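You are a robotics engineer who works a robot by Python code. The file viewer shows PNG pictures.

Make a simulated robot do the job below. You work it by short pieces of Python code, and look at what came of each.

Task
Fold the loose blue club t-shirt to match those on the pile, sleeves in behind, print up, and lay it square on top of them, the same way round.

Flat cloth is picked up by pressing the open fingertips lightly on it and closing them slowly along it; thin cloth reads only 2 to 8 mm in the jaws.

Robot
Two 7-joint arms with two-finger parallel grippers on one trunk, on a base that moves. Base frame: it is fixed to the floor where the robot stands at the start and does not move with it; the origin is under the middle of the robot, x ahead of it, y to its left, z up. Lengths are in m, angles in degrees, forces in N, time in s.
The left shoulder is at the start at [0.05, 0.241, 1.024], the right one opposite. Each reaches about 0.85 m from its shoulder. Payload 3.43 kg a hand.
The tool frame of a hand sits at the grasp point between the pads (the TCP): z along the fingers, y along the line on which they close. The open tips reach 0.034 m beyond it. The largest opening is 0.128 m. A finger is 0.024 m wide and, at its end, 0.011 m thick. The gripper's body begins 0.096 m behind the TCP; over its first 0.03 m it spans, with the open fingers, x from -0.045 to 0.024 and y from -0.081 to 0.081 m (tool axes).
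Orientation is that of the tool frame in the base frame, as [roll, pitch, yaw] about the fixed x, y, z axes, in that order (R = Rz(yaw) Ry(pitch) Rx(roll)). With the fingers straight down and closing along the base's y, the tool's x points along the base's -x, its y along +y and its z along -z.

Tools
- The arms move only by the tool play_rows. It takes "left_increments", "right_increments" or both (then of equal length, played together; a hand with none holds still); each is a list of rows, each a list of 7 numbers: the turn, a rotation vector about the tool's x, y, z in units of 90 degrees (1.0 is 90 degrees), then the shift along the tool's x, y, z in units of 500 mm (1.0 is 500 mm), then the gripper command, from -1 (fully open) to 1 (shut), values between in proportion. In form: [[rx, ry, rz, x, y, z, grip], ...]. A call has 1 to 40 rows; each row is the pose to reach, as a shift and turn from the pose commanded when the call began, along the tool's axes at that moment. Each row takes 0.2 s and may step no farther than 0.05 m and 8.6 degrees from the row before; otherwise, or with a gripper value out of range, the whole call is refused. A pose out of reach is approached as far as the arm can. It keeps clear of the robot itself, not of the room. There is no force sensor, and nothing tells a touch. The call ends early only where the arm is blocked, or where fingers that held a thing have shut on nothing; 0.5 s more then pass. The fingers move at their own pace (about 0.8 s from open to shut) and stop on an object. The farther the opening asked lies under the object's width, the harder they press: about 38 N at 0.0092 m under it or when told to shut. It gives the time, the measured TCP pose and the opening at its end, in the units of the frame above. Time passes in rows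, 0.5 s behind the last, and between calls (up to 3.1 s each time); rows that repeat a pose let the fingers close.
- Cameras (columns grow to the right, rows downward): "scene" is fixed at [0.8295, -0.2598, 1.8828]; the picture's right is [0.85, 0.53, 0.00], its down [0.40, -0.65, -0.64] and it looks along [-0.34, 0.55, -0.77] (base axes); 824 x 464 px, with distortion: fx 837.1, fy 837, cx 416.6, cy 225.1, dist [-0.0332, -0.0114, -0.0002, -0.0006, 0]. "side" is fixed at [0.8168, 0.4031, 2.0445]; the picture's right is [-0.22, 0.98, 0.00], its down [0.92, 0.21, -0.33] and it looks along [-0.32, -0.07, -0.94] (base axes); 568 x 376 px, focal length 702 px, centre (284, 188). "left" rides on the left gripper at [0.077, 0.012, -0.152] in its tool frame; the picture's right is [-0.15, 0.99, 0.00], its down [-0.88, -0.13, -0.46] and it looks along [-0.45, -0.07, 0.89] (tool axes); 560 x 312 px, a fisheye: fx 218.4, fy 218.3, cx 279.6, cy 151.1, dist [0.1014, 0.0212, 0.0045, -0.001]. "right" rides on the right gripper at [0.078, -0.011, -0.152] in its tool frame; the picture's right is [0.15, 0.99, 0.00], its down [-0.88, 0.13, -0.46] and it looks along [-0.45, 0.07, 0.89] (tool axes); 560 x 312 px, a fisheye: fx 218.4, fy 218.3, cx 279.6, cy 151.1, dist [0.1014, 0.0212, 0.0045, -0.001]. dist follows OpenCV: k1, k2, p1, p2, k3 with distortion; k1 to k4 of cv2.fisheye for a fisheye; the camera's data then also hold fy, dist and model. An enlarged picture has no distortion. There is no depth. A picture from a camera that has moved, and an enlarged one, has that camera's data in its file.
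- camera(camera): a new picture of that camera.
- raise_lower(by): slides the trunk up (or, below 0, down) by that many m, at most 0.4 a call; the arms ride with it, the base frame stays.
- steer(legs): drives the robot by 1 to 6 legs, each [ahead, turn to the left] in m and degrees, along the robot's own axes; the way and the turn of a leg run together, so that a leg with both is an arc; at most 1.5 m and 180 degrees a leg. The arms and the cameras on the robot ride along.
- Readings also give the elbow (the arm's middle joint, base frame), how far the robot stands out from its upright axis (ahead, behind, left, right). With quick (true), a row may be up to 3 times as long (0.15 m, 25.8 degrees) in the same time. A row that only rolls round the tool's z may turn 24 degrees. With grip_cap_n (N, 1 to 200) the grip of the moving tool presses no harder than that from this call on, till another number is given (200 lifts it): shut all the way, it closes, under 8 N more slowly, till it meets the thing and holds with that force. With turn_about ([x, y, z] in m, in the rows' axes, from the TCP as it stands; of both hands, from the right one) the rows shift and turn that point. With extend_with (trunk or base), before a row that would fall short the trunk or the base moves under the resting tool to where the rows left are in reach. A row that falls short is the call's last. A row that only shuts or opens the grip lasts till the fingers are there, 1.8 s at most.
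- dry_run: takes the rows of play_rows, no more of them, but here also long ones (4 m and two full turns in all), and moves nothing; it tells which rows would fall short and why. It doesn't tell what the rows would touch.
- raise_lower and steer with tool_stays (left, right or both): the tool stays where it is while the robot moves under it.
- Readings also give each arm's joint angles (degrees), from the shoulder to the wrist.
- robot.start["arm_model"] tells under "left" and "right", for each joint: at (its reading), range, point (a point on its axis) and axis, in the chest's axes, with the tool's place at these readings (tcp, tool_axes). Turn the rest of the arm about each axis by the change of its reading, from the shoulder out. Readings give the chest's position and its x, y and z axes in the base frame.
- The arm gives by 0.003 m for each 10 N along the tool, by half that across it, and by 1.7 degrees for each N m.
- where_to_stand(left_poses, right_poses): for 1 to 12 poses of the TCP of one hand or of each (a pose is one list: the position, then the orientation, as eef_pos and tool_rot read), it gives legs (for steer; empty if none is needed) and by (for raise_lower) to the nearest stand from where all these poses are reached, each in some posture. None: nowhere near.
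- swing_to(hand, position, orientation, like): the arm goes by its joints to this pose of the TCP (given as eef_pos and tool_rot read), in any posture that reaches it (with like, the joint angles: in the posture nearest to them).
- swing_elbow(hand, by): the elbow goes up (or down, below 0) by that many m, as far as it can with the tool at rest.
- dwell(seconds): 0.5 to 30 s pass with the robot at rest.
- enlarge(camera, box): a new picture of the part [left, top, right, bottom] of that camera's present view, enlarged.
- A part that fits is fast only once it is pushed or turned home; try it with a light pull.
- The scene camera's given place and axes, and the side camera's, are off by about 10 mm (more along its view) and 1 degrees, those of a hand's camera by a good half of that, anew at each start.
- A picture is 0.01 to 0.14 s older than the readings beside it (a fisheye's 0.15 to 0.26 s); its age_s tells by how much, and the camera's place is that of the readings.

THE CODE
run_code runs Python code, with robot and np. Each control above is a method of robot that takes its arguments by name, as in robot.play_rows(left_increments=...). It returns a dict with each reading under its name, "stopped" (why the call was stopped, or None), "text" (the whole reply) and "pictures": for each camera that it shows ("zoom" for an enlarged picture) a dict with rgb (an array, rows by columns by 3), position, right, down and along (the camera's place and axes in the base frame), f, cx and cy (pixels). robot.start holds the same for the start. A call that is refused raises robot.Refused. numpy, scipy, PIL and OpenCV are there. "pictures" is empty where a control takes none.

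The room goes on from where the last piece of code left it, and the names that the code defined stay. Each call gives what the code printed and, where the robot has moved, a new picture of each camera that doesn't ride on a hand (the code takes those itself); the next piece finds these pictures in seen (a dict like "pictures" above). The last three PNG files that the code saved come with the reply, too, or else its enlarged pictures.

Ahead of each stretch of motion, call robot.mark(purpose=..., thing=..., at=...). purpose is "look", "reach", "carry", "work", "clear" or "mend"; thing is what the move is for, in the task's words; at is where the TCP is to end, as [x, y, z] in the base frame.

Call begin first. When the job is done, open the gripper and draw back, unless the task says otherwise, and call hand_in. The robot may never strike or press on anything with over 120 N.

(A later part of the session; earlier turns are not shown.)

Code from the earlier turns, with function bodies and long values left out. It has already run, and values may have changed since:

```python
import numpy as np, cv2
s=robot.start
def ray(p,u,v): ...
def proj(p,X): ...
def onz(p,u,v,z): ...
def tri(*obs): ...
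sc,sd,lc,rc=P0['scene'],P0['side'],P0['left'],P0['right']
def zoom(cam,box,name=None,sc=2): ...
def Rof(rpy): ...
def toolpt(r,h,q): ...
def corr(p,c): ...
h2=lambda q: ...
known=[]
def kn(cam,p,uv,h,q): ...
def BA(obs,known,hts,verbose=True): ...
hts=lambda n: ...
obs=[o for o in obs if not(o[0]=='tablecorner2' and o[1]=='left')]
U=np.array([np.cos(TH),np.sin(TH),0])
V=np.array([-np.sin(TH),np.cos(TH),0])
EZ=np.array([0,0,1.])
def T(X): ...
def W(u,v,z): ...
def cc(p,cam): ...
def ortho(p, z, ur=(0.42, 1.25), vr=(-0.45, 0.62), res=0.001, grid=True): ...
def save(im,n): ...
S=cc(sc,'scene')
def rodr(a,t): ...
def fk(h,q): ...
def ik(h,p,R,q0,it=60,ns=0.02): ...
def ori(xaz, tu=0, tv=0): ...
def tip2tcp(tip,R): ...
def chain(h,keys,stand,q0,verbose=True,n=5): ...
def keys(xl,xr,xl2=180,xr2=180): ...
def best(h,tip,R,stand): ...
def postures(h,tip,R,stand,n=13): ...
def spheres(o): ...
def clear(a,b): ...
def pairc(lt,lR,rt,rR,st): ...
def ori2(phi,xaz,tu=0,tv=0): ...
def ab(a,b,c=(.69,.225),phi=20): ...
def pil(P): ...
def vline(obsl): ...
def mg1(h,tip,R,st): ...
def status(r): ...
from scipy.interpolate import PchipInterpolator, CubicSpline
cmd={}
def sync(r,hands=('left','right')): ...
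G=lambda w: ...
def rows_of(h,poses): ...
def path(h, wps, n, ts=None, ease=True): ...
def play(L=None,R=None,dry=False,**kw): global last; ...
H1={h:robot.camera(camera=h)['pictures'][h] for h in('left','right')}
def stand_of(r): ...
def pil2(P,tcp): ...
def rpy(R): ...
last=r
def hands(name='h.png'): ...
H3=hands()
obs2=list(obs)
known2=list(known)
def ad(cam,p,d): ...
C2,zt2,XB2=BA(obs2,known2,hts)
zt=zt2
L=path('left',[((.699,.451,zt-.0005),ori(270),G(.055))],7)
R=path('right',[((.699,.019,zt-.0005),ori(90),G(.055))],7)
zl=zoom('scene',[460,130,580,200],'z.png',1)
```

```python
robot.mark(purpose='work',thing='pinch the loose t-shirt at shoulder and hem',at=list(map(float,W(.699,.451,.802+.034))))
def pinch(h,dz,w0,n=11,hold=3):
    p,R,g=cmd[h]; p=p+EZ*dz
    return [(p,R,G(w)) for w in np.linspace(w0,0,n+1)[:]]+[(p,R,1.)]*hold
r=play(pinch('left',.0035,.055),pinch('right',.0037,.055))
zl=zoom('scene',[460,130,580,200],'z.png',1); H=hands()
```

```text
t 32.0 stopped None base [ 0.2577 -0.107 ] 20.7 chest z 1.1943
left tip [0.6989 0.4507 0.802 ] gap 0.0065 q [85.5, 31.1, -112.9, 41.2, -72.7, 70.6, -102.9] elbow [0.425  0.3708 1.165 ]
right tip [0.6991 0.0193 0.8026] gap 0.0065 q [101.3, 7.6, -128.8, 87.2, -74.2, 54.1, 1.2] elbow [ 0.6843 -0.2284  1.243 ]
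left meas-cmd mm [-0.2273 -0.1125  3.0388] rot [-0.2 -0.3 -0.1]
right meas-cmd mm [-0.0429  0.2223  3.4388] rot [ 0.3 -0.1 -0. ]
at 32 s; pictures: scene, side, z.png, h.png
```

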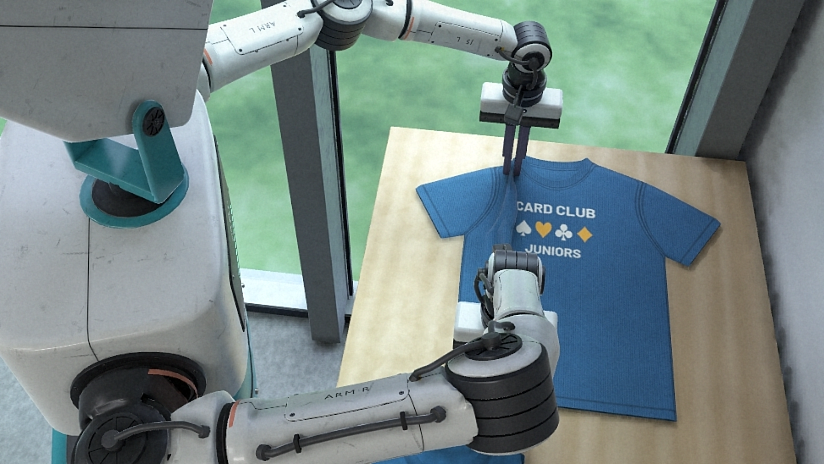

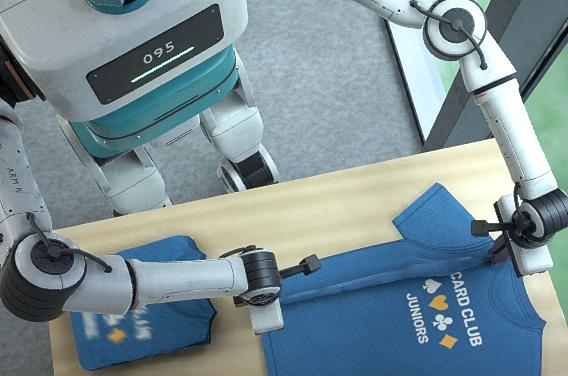

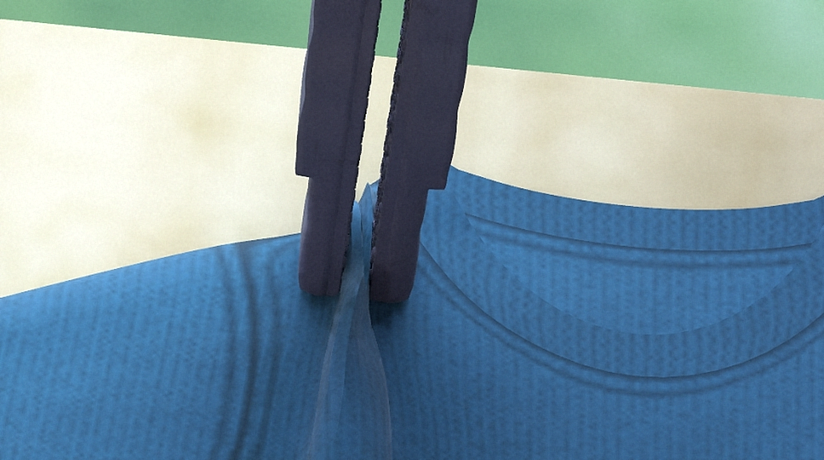

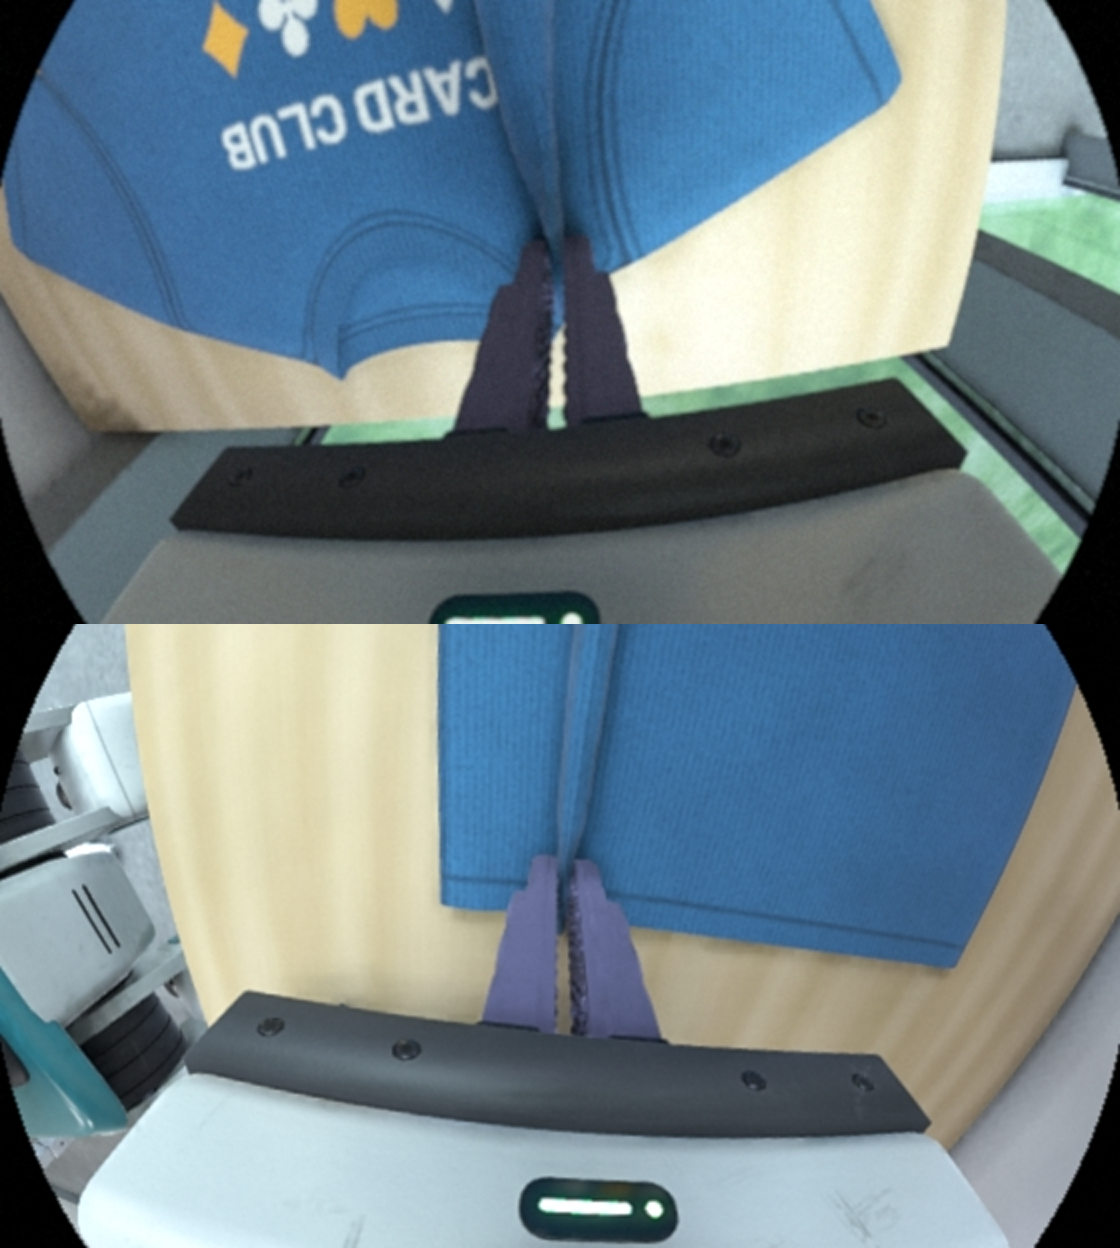

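```python
zs=0.800
def prof(n):
    t=np.arange(1,n+1)/n; k=min(.25,3/n); vmax=1/(1-k)
    return np.clip(np.where(t<k,vmax*t*t/(2*k),np.where(t>1-k,1-vmax*(1-t)**2/(2*k),vmax*(t-k/2))),0,1)
def pair1(wps,n,ts=None,g=1.):
    # rows of (mid u, mid v, z, phi, tilt, half span); first one is the present state
    w=np.array(wps,float)
    if ts is None:
        d=np.r_[0,np.cumsum(np.linalg.norm(np.diff(w[:,:3],axis=0),axis=1)+.002*np.abs(np.diff(w[:,4])))]; ts=d/d[-1]
    L=[];R=[]
    for u,v,z,phi,tu,hs in PchipInterpolator(ts,w)(prof(n)):
        for Q,sg,xa in((L,1,270),(R,-1,90)):
            Rg=ori2(phi,xa,tu); Q.append((tip2tcp((*ab(0,sg*hs,(u,v),phi),z),Rg),Rg,g))
    return L,R
CS=(.715,.205); PH=32
mid=lambda a:ab(a,-.016,CS,PH)
S1=[(.699,.235,.799,0,0,.216),(.699,.235,.90,2,5,.217),(.672,.20,1.05,15,18,.217),(*mid(-.11),zs+.375,PH,25,.217)]
L,R=pair1(S1,22)
S2=[S1[-1],(*mid(-.07),zs+.355,PH,24,.217),(*mid(.10),zs+.17,PH,20,.217)]
L2,R2=pair1(S2,9)
S3=[S2[-1],(*mid(-.075),zs+.015,PH,32,.217)]
L3,R3=pair1(S3,9)
play(L+L2+L3,R+R2+R3,dry=True)
```

```text
every row is in reach
at 32 s; pictures: scene, side
```

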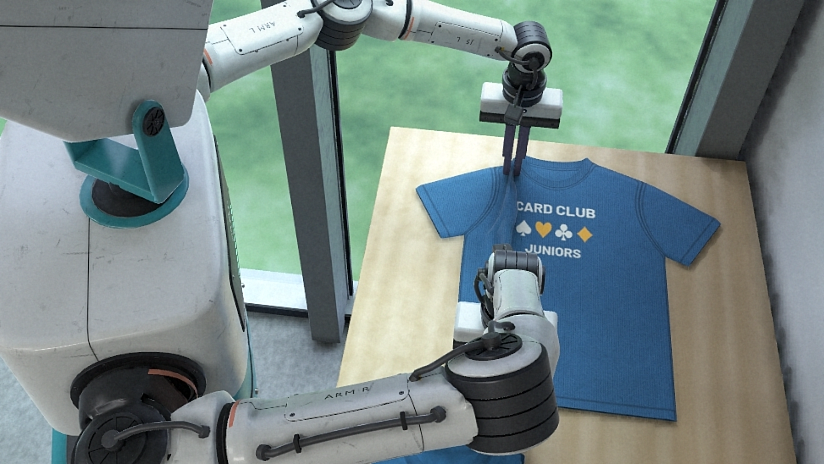

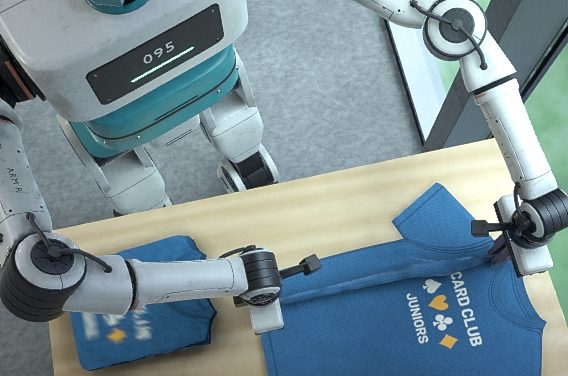

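```python
robot.mark(purpose='work',thing='lift the t-shirt by its fold line so the near sleeve falls behind',at=list(map(float,L[-1][0])))
r=play(L,R); H=hands()
```

```text
t 36.9 stopped None base [ 0.2577 -0.107 ] 20.7 chest z 1.1933
left tip [0.5151 0.3174 1.1748] gap 0.0062 q [143.1, 67.2, -99.4, 123.6, -74.0, 102.0, -22.9] elbow [0.2021 0.4298 1.302 ]
right tip [ 0.745  -0.0509  1.1752] gap 0.0042 q [142.0, 35.4, -109.9, 106.1, -67.5, 77.1, -35.4] elbow [ 0.6039 -0.4071  1.397 ]
left meas-cmd mm [-0.0442  0.3104 -0.2145] rot [-0.2 -0.1  0.3]
right meas-cmd mm [-0.1877  0.14    0.1855] rot [-0.1 -0.  -0.2]
at 37 s; pictures: scene, side, h.png
```

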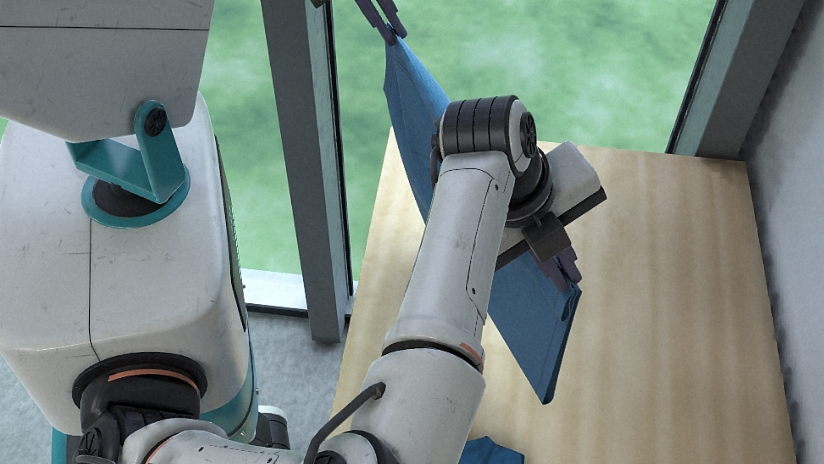

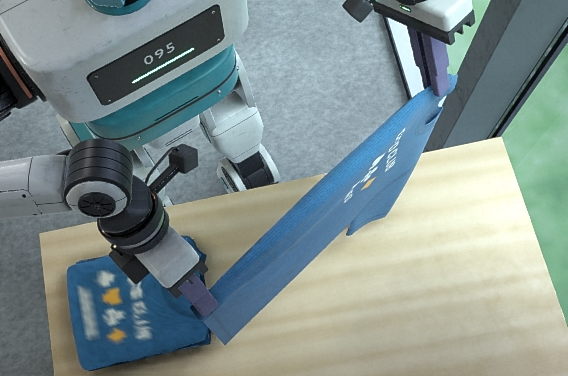

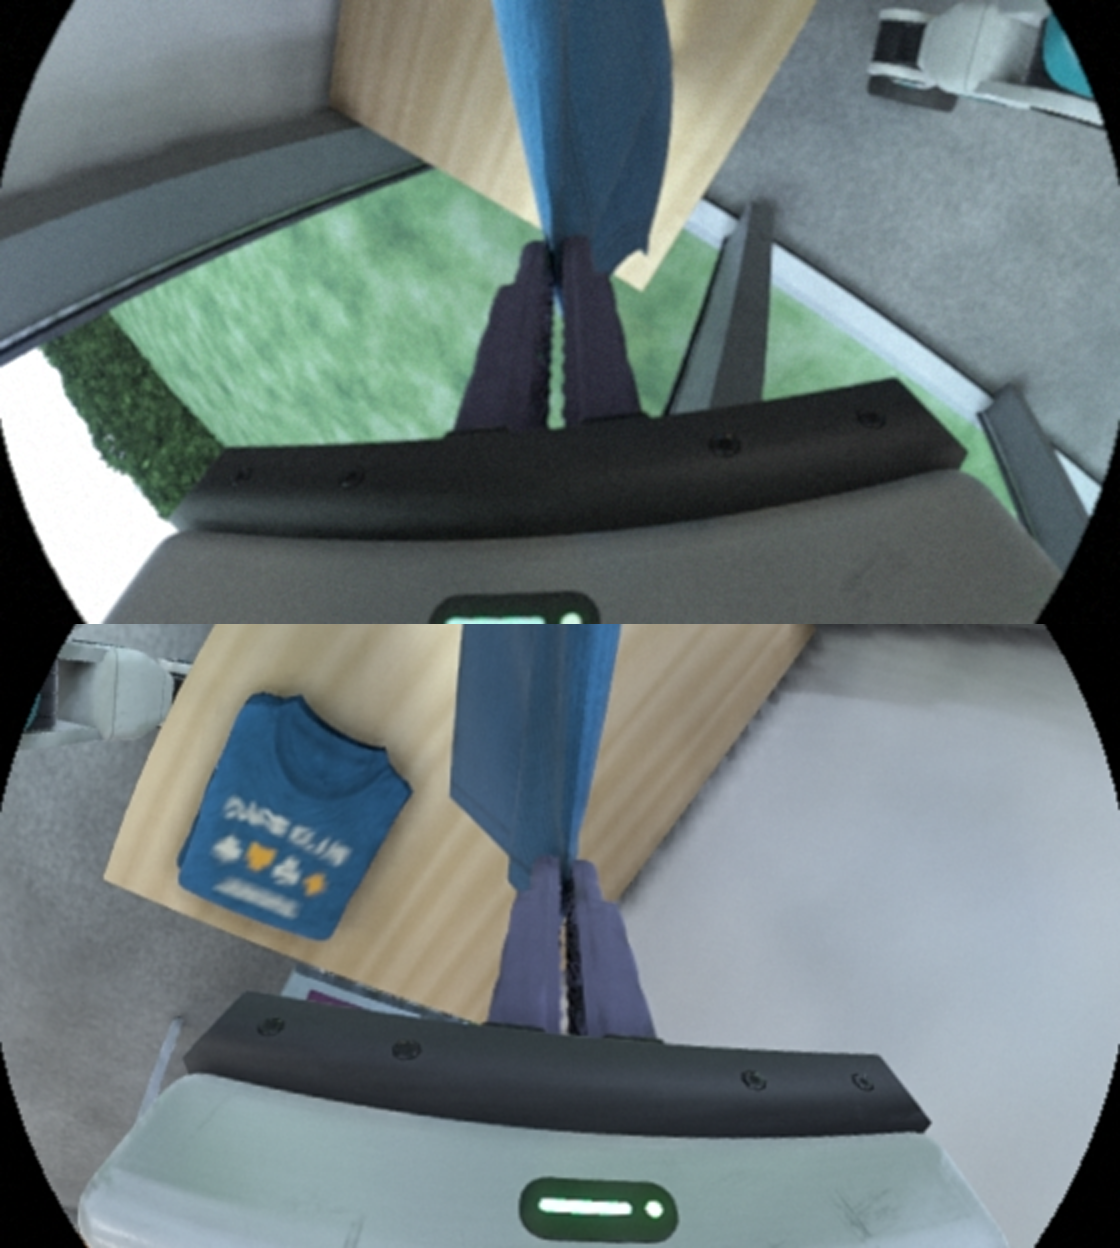

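```python
z1=zoom('scene',[500,240,620,330],'z1.png',2)
z2=zoom('side',[160,260,260,350],'z2.png',2)
z3=zoom('side',[320,60,480,250],'z3.png',2)
print(robot.camera(camera='side')['right_finger_gap'])
```

```text
Traceback (most recent call last):
  File "code24", line 5, in <module>
    print(robot.camera(camera='side')['right_finger_gap'])
          ~~~~~~~~~~~~~~~~~~~~~~~~~~~^^^^^^^^^^^^^^^^^^^^
KeyError: 'right_finger_gap'
at 38 s; pictures: z1.png, z2.png, z3.png
```

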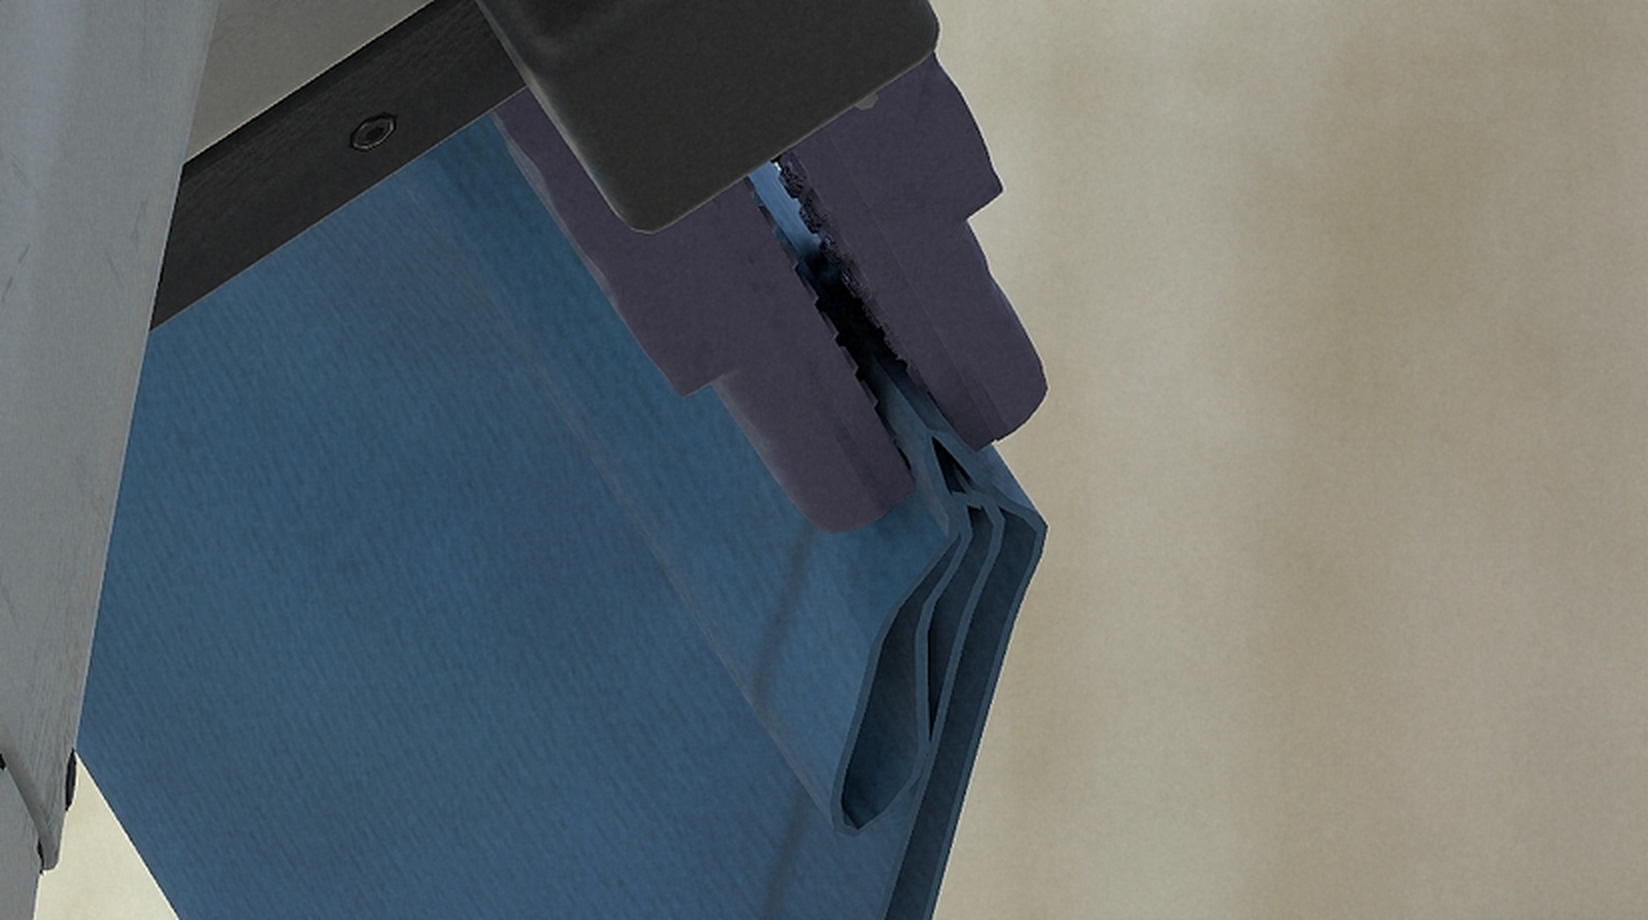

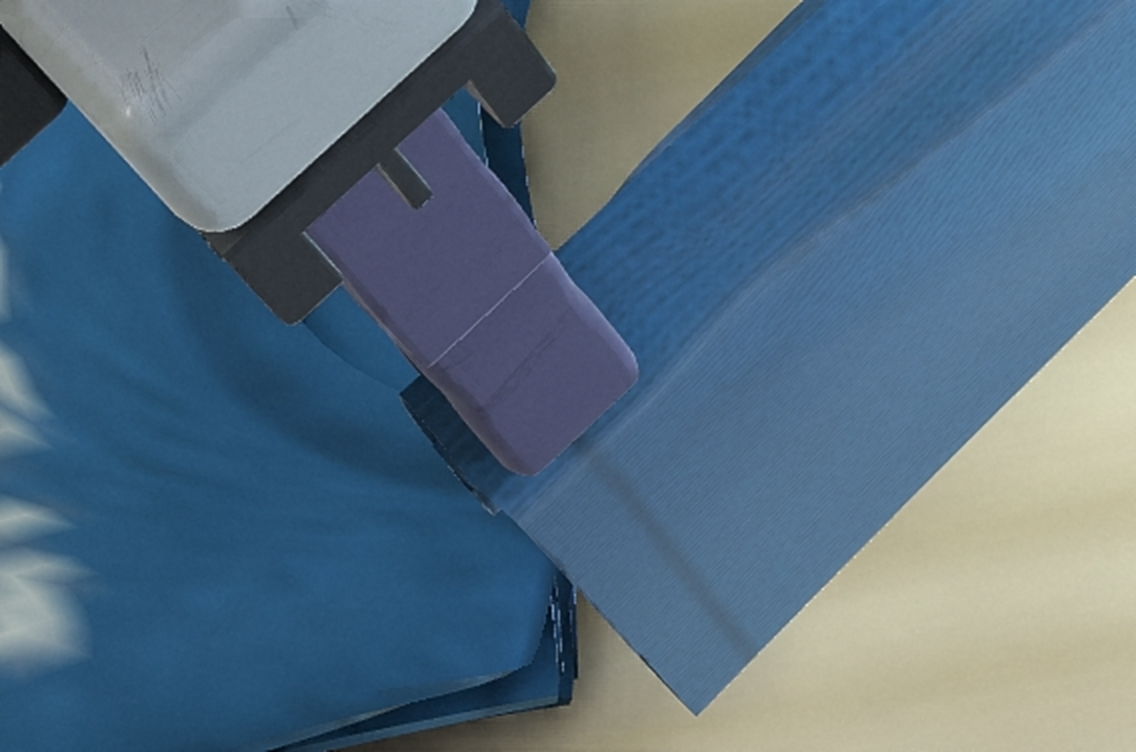

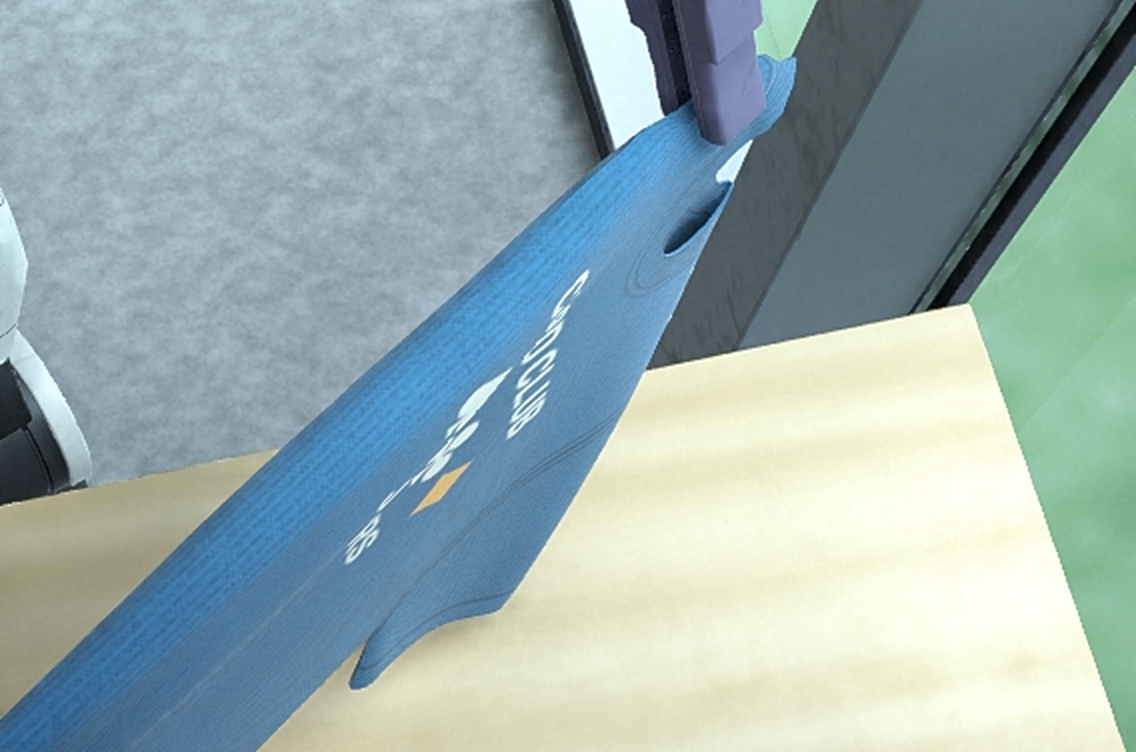

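```python
fa=np.radians(PH); Av=np.cos(fa)*U+np.sin(fa)*V; Bv=-np.sin(fa)*U+np.cos(fa)*V; C0=W(*CS,0)
def AB(X): return np.array([(X-C0)@Av,(X-C0)@Bv,X[2]-zs])
def ona(p,u,v,a):
    o,d=ray(p,u,v); return AB(o+d*(a-(o-C0)@Av)/(d@Av))
for q in((500,610),(355,688)): print([ona(cc(z3,'side'),*h2(q),a) for a in(-.11,-.10)])
print('hem corner',AB(tri((cc(z2,'side'),*h2((697,714))),(S,546,404))[0]))
S2=[S1[-1],(*mid(-.065),zs+.352,PH,24,.217),(*mid(.115),zs+.168,PH,20,.217)]
L,R=pair1(S2,17)
robot.mark(purpose='work',thing='fold the far sleeve and side of the t-shirt behind',at=list(map(float,L[-1][0])))
r=play(L,R); H=hands()
```

```text
[array([-0.11  ,  0.1979, -0.2221]), array([-0.1   ,  0.1722, -0.14  ])]
[array([-0.11  ,  0.0628, -0.042 ]), array([-0.1   ,  0.0447,  0.0302])]
hem corner [-0.0977 -0.2444  0.1027]
t 42.3 stopped None base [ 0.2577 -0.107 ] 20.7 chest z 1.1936
left tip [0.7052 0.4371 0.9673] gap 0.0062 q [110.0, 50.0, -115.0, 84.6, -90.6, 67.6, -43.8] elbow [0.3308 0.4221 1.258 ]
right tip [0.9358 0.0686 0.9674] gap 0.0042 q [103.0, 6.7, -115.1, 48.2, -74.2, 63.8, -61.7] elbow [ 0.6806 -0.2223  1.255 ]
left meas-cmd mm [-0.7541  0.7281 -0.6495] rot [-0.1 -0.   0.1]
right meas-cmd mm [-0.395   0.2149 -0.6495] rot [ 0.2 -0.2 -0.1]
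at 42 s; pictures: scene, side, h.png
```

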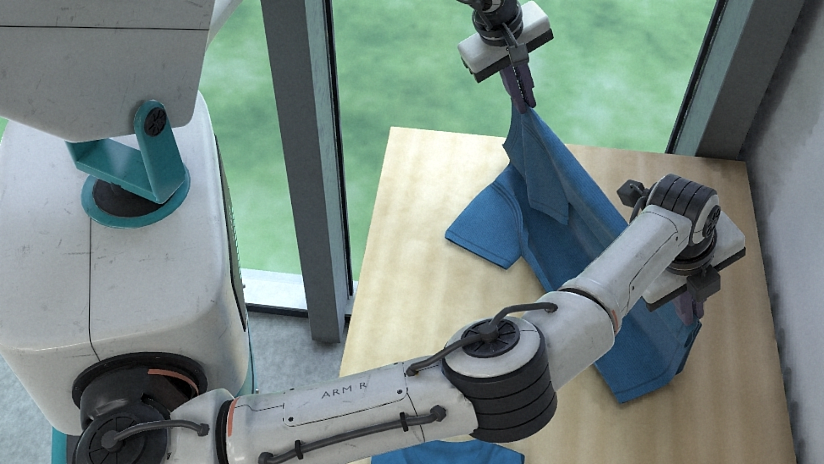

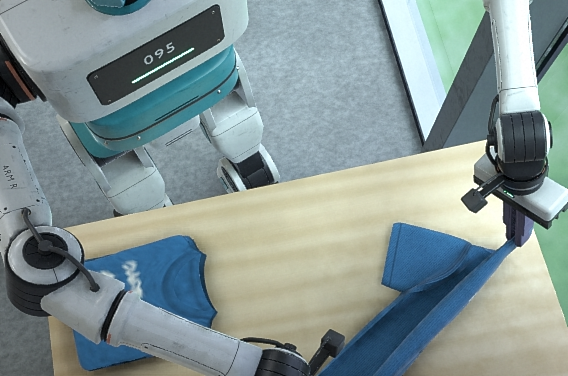

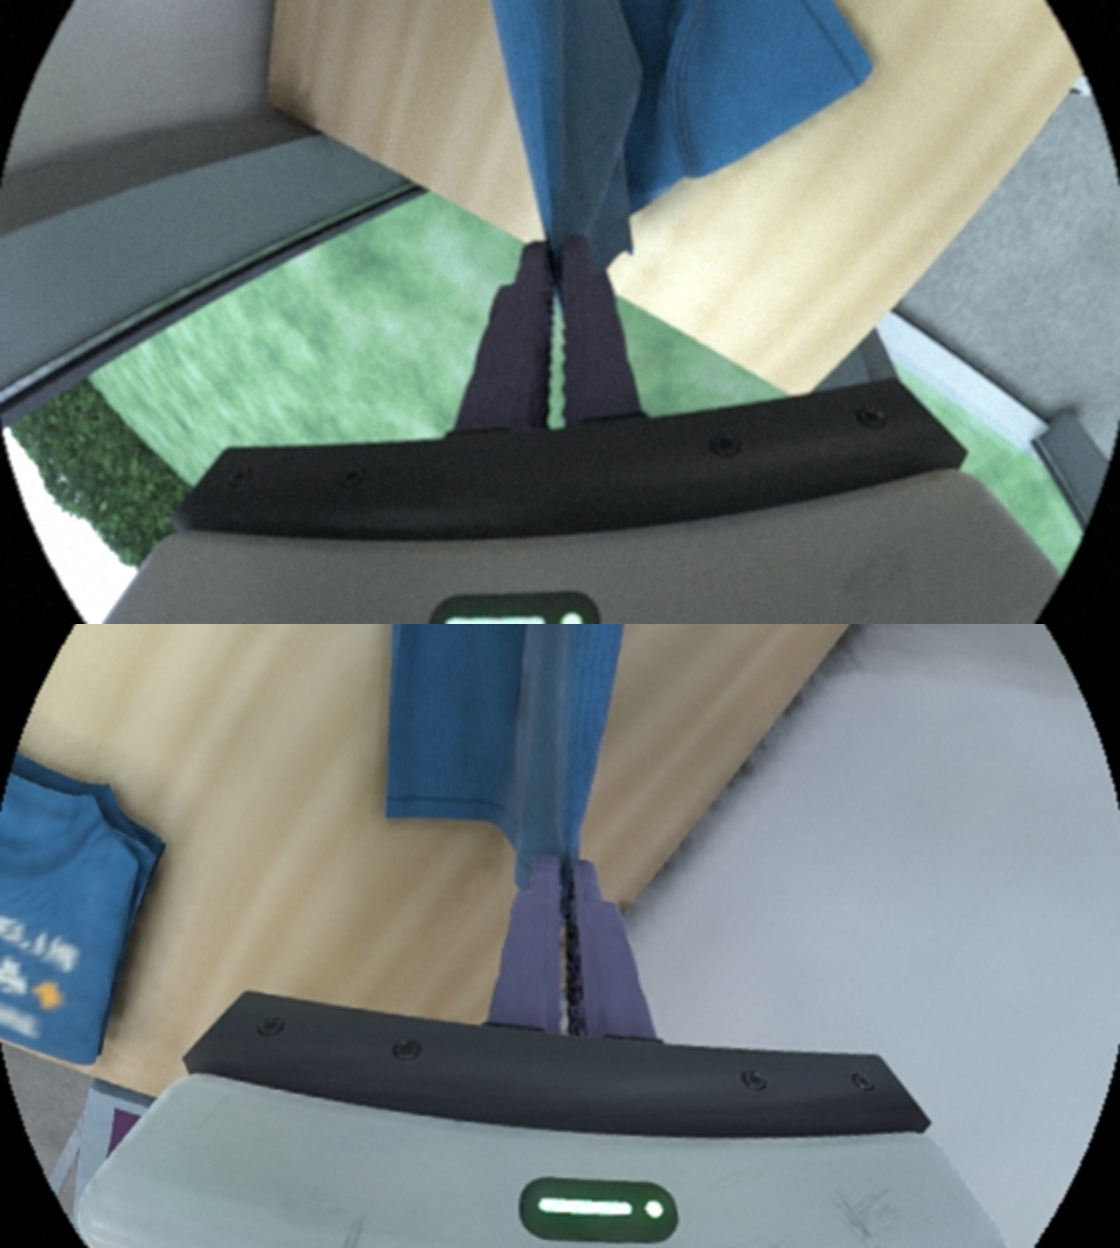

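```python
def orthoab(p,z,ar=(-.22,.25),br=(-.33,.33),res=.0005):
    As=np.arange(ar[1],ar[0],-res); Bs=np.arange(br[1],br[0],-res)
    AA,BB=np.meshgrid(As,Bs,indexing='ij'); X=C0+AA[...,None]*Av+BB[...,None]*Bv+z*EZ
    uv=proj(p,X.reshape(-1,3)).reshape(len(As),len(Bs),2).astype(np.float32)
    im=cv2.remap(np.ascontiguousarray(p['rgb']),uv[...,0],uv[...,1],cv2.INTER_CUBIC); ov=im.copy()
    for a in np.arange(np.ceil(ar[0]*20)/20,ar[1],.05):
        r_=int(round((ar[1]-a)/res)); cv2.line(ov,(0,r_),(im.shape[1],r_),(255,0,0),1)
        for I in(im,ov): cv2.putText(I,'%.2f'%a,(2,r_-2),0,.5,(255,0,0),1)
    for b in np.arange(np.ceil(br[0]*20)/20,br[1],.05):
        c=int(round((br[1]-b)/res)); cv2.line(ov,(c,0),(c,im.shape[0]),(255,0,0),1)
        for I in(im,ov): cv2.putText(I,'%.2f'%b,(c+2,14),0,.5,(255,0,0),1)
    return (im*.65+ov*.35).astype(np.uint8)
z1=zoom('scene',[420,90,740,420],'z1.png',2)
z2=zoom('scene',[580,290,730,420],'z2.png',2)
save(orthoab(cc(z1,'scene'),zs+.002),'o1.png')
print('hem corner',AB(onz(cc(H['right'],'right'),*h2((386,817-624)),zs+.002)),'edge',AB(onz(cc(H['right'],'right'),*h2((392,2)),zs+.002)))
```

```text
hem corner [ 0.037  -0.2465  0.002 ] edge [ 0.0377 -0.1121  0.002 ]
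at 43 s; pictures: z1.png, z2.png, o1.png
```

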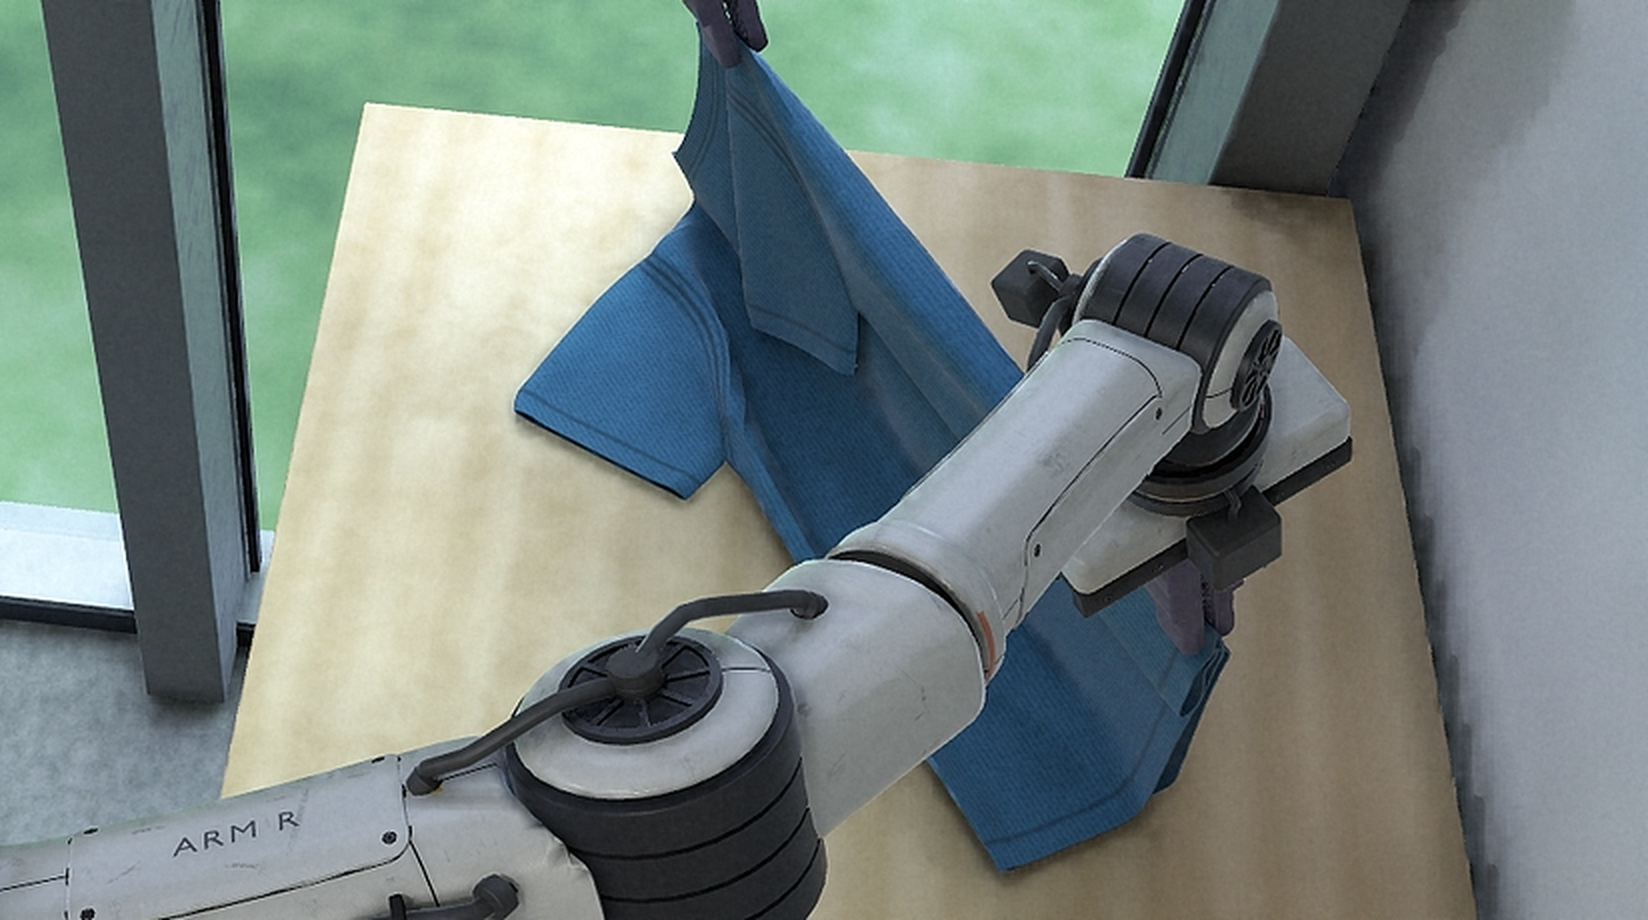

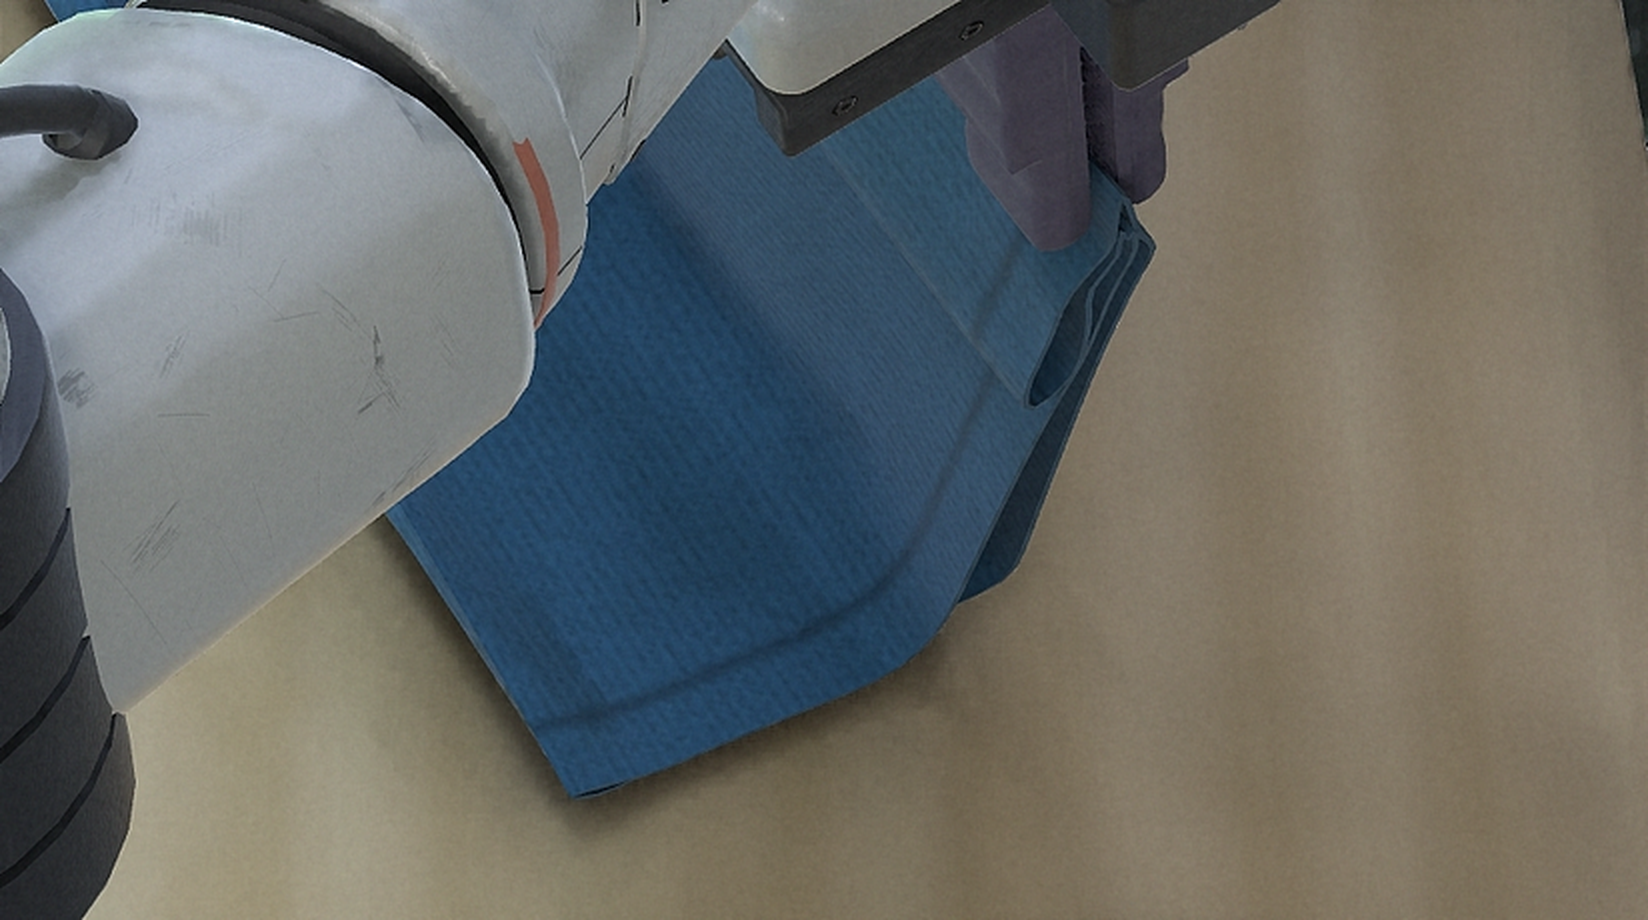

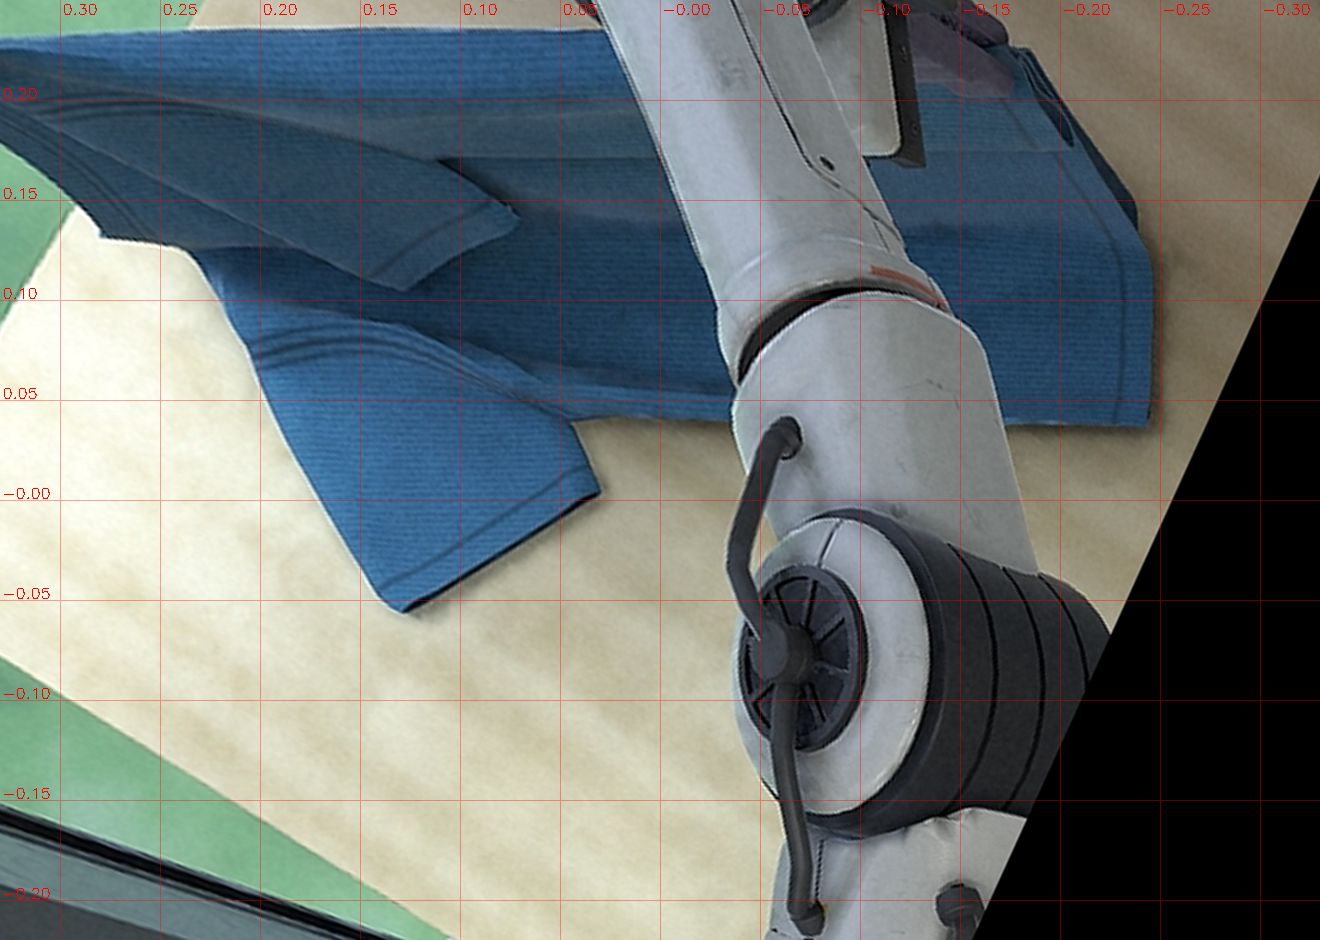

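```python
S3=[S2[-1],(*mid(.098),zs+.146,PH,22,.217),(*mid(.012),zs+.060,PH,30,.217),(*mid(-.058),zs+.019,PH,33,.217)]
L,R=pair1(S3,18)
play(L,R,dry=True)
robot.mark(purpose='work',thing='lay the t-shirt print up over both folded sleeves',at=list(map(float,L[-1][0])))
r=play(L,R); H=hands()
z1=zoom('scene',[420,130,740,430],'z1.png',2)
save(orthoab(cc(z1,'scene'),zs+.012),'o1.png')
```

```text
every row is in reach
t 46.7 stopped None base [ 0.2577 -0.107 ] 20.7 chest z 1.1938
left tip [0.5588 0.3439 0.8193] gap 0.0062 q [89.7, 69.1, -124.1, 130.8, -150.5, 62.8, 5.3] elbow [0.2378 0.4497 1.182 ]
right tip [ 0.7891 -0.0237  0.819 ] gap 0.0042 q [94.7, 31.4, -124.7, 111.4, -138.2, 53.4, 2.4] elbow [ 0.6967 -0.3542  1.205 ]
left meas-cmd mm [-0.3387 -0.6018  0.3852] rot [-0.5 -0.   0.2]
right meas-cmd mm [-0.2303 -0.2278 -0.0148] rot [-0.2 -0.1 -0. ]
at 47 s; pictures: scene, side, h.png, z1.png, o1.png
```

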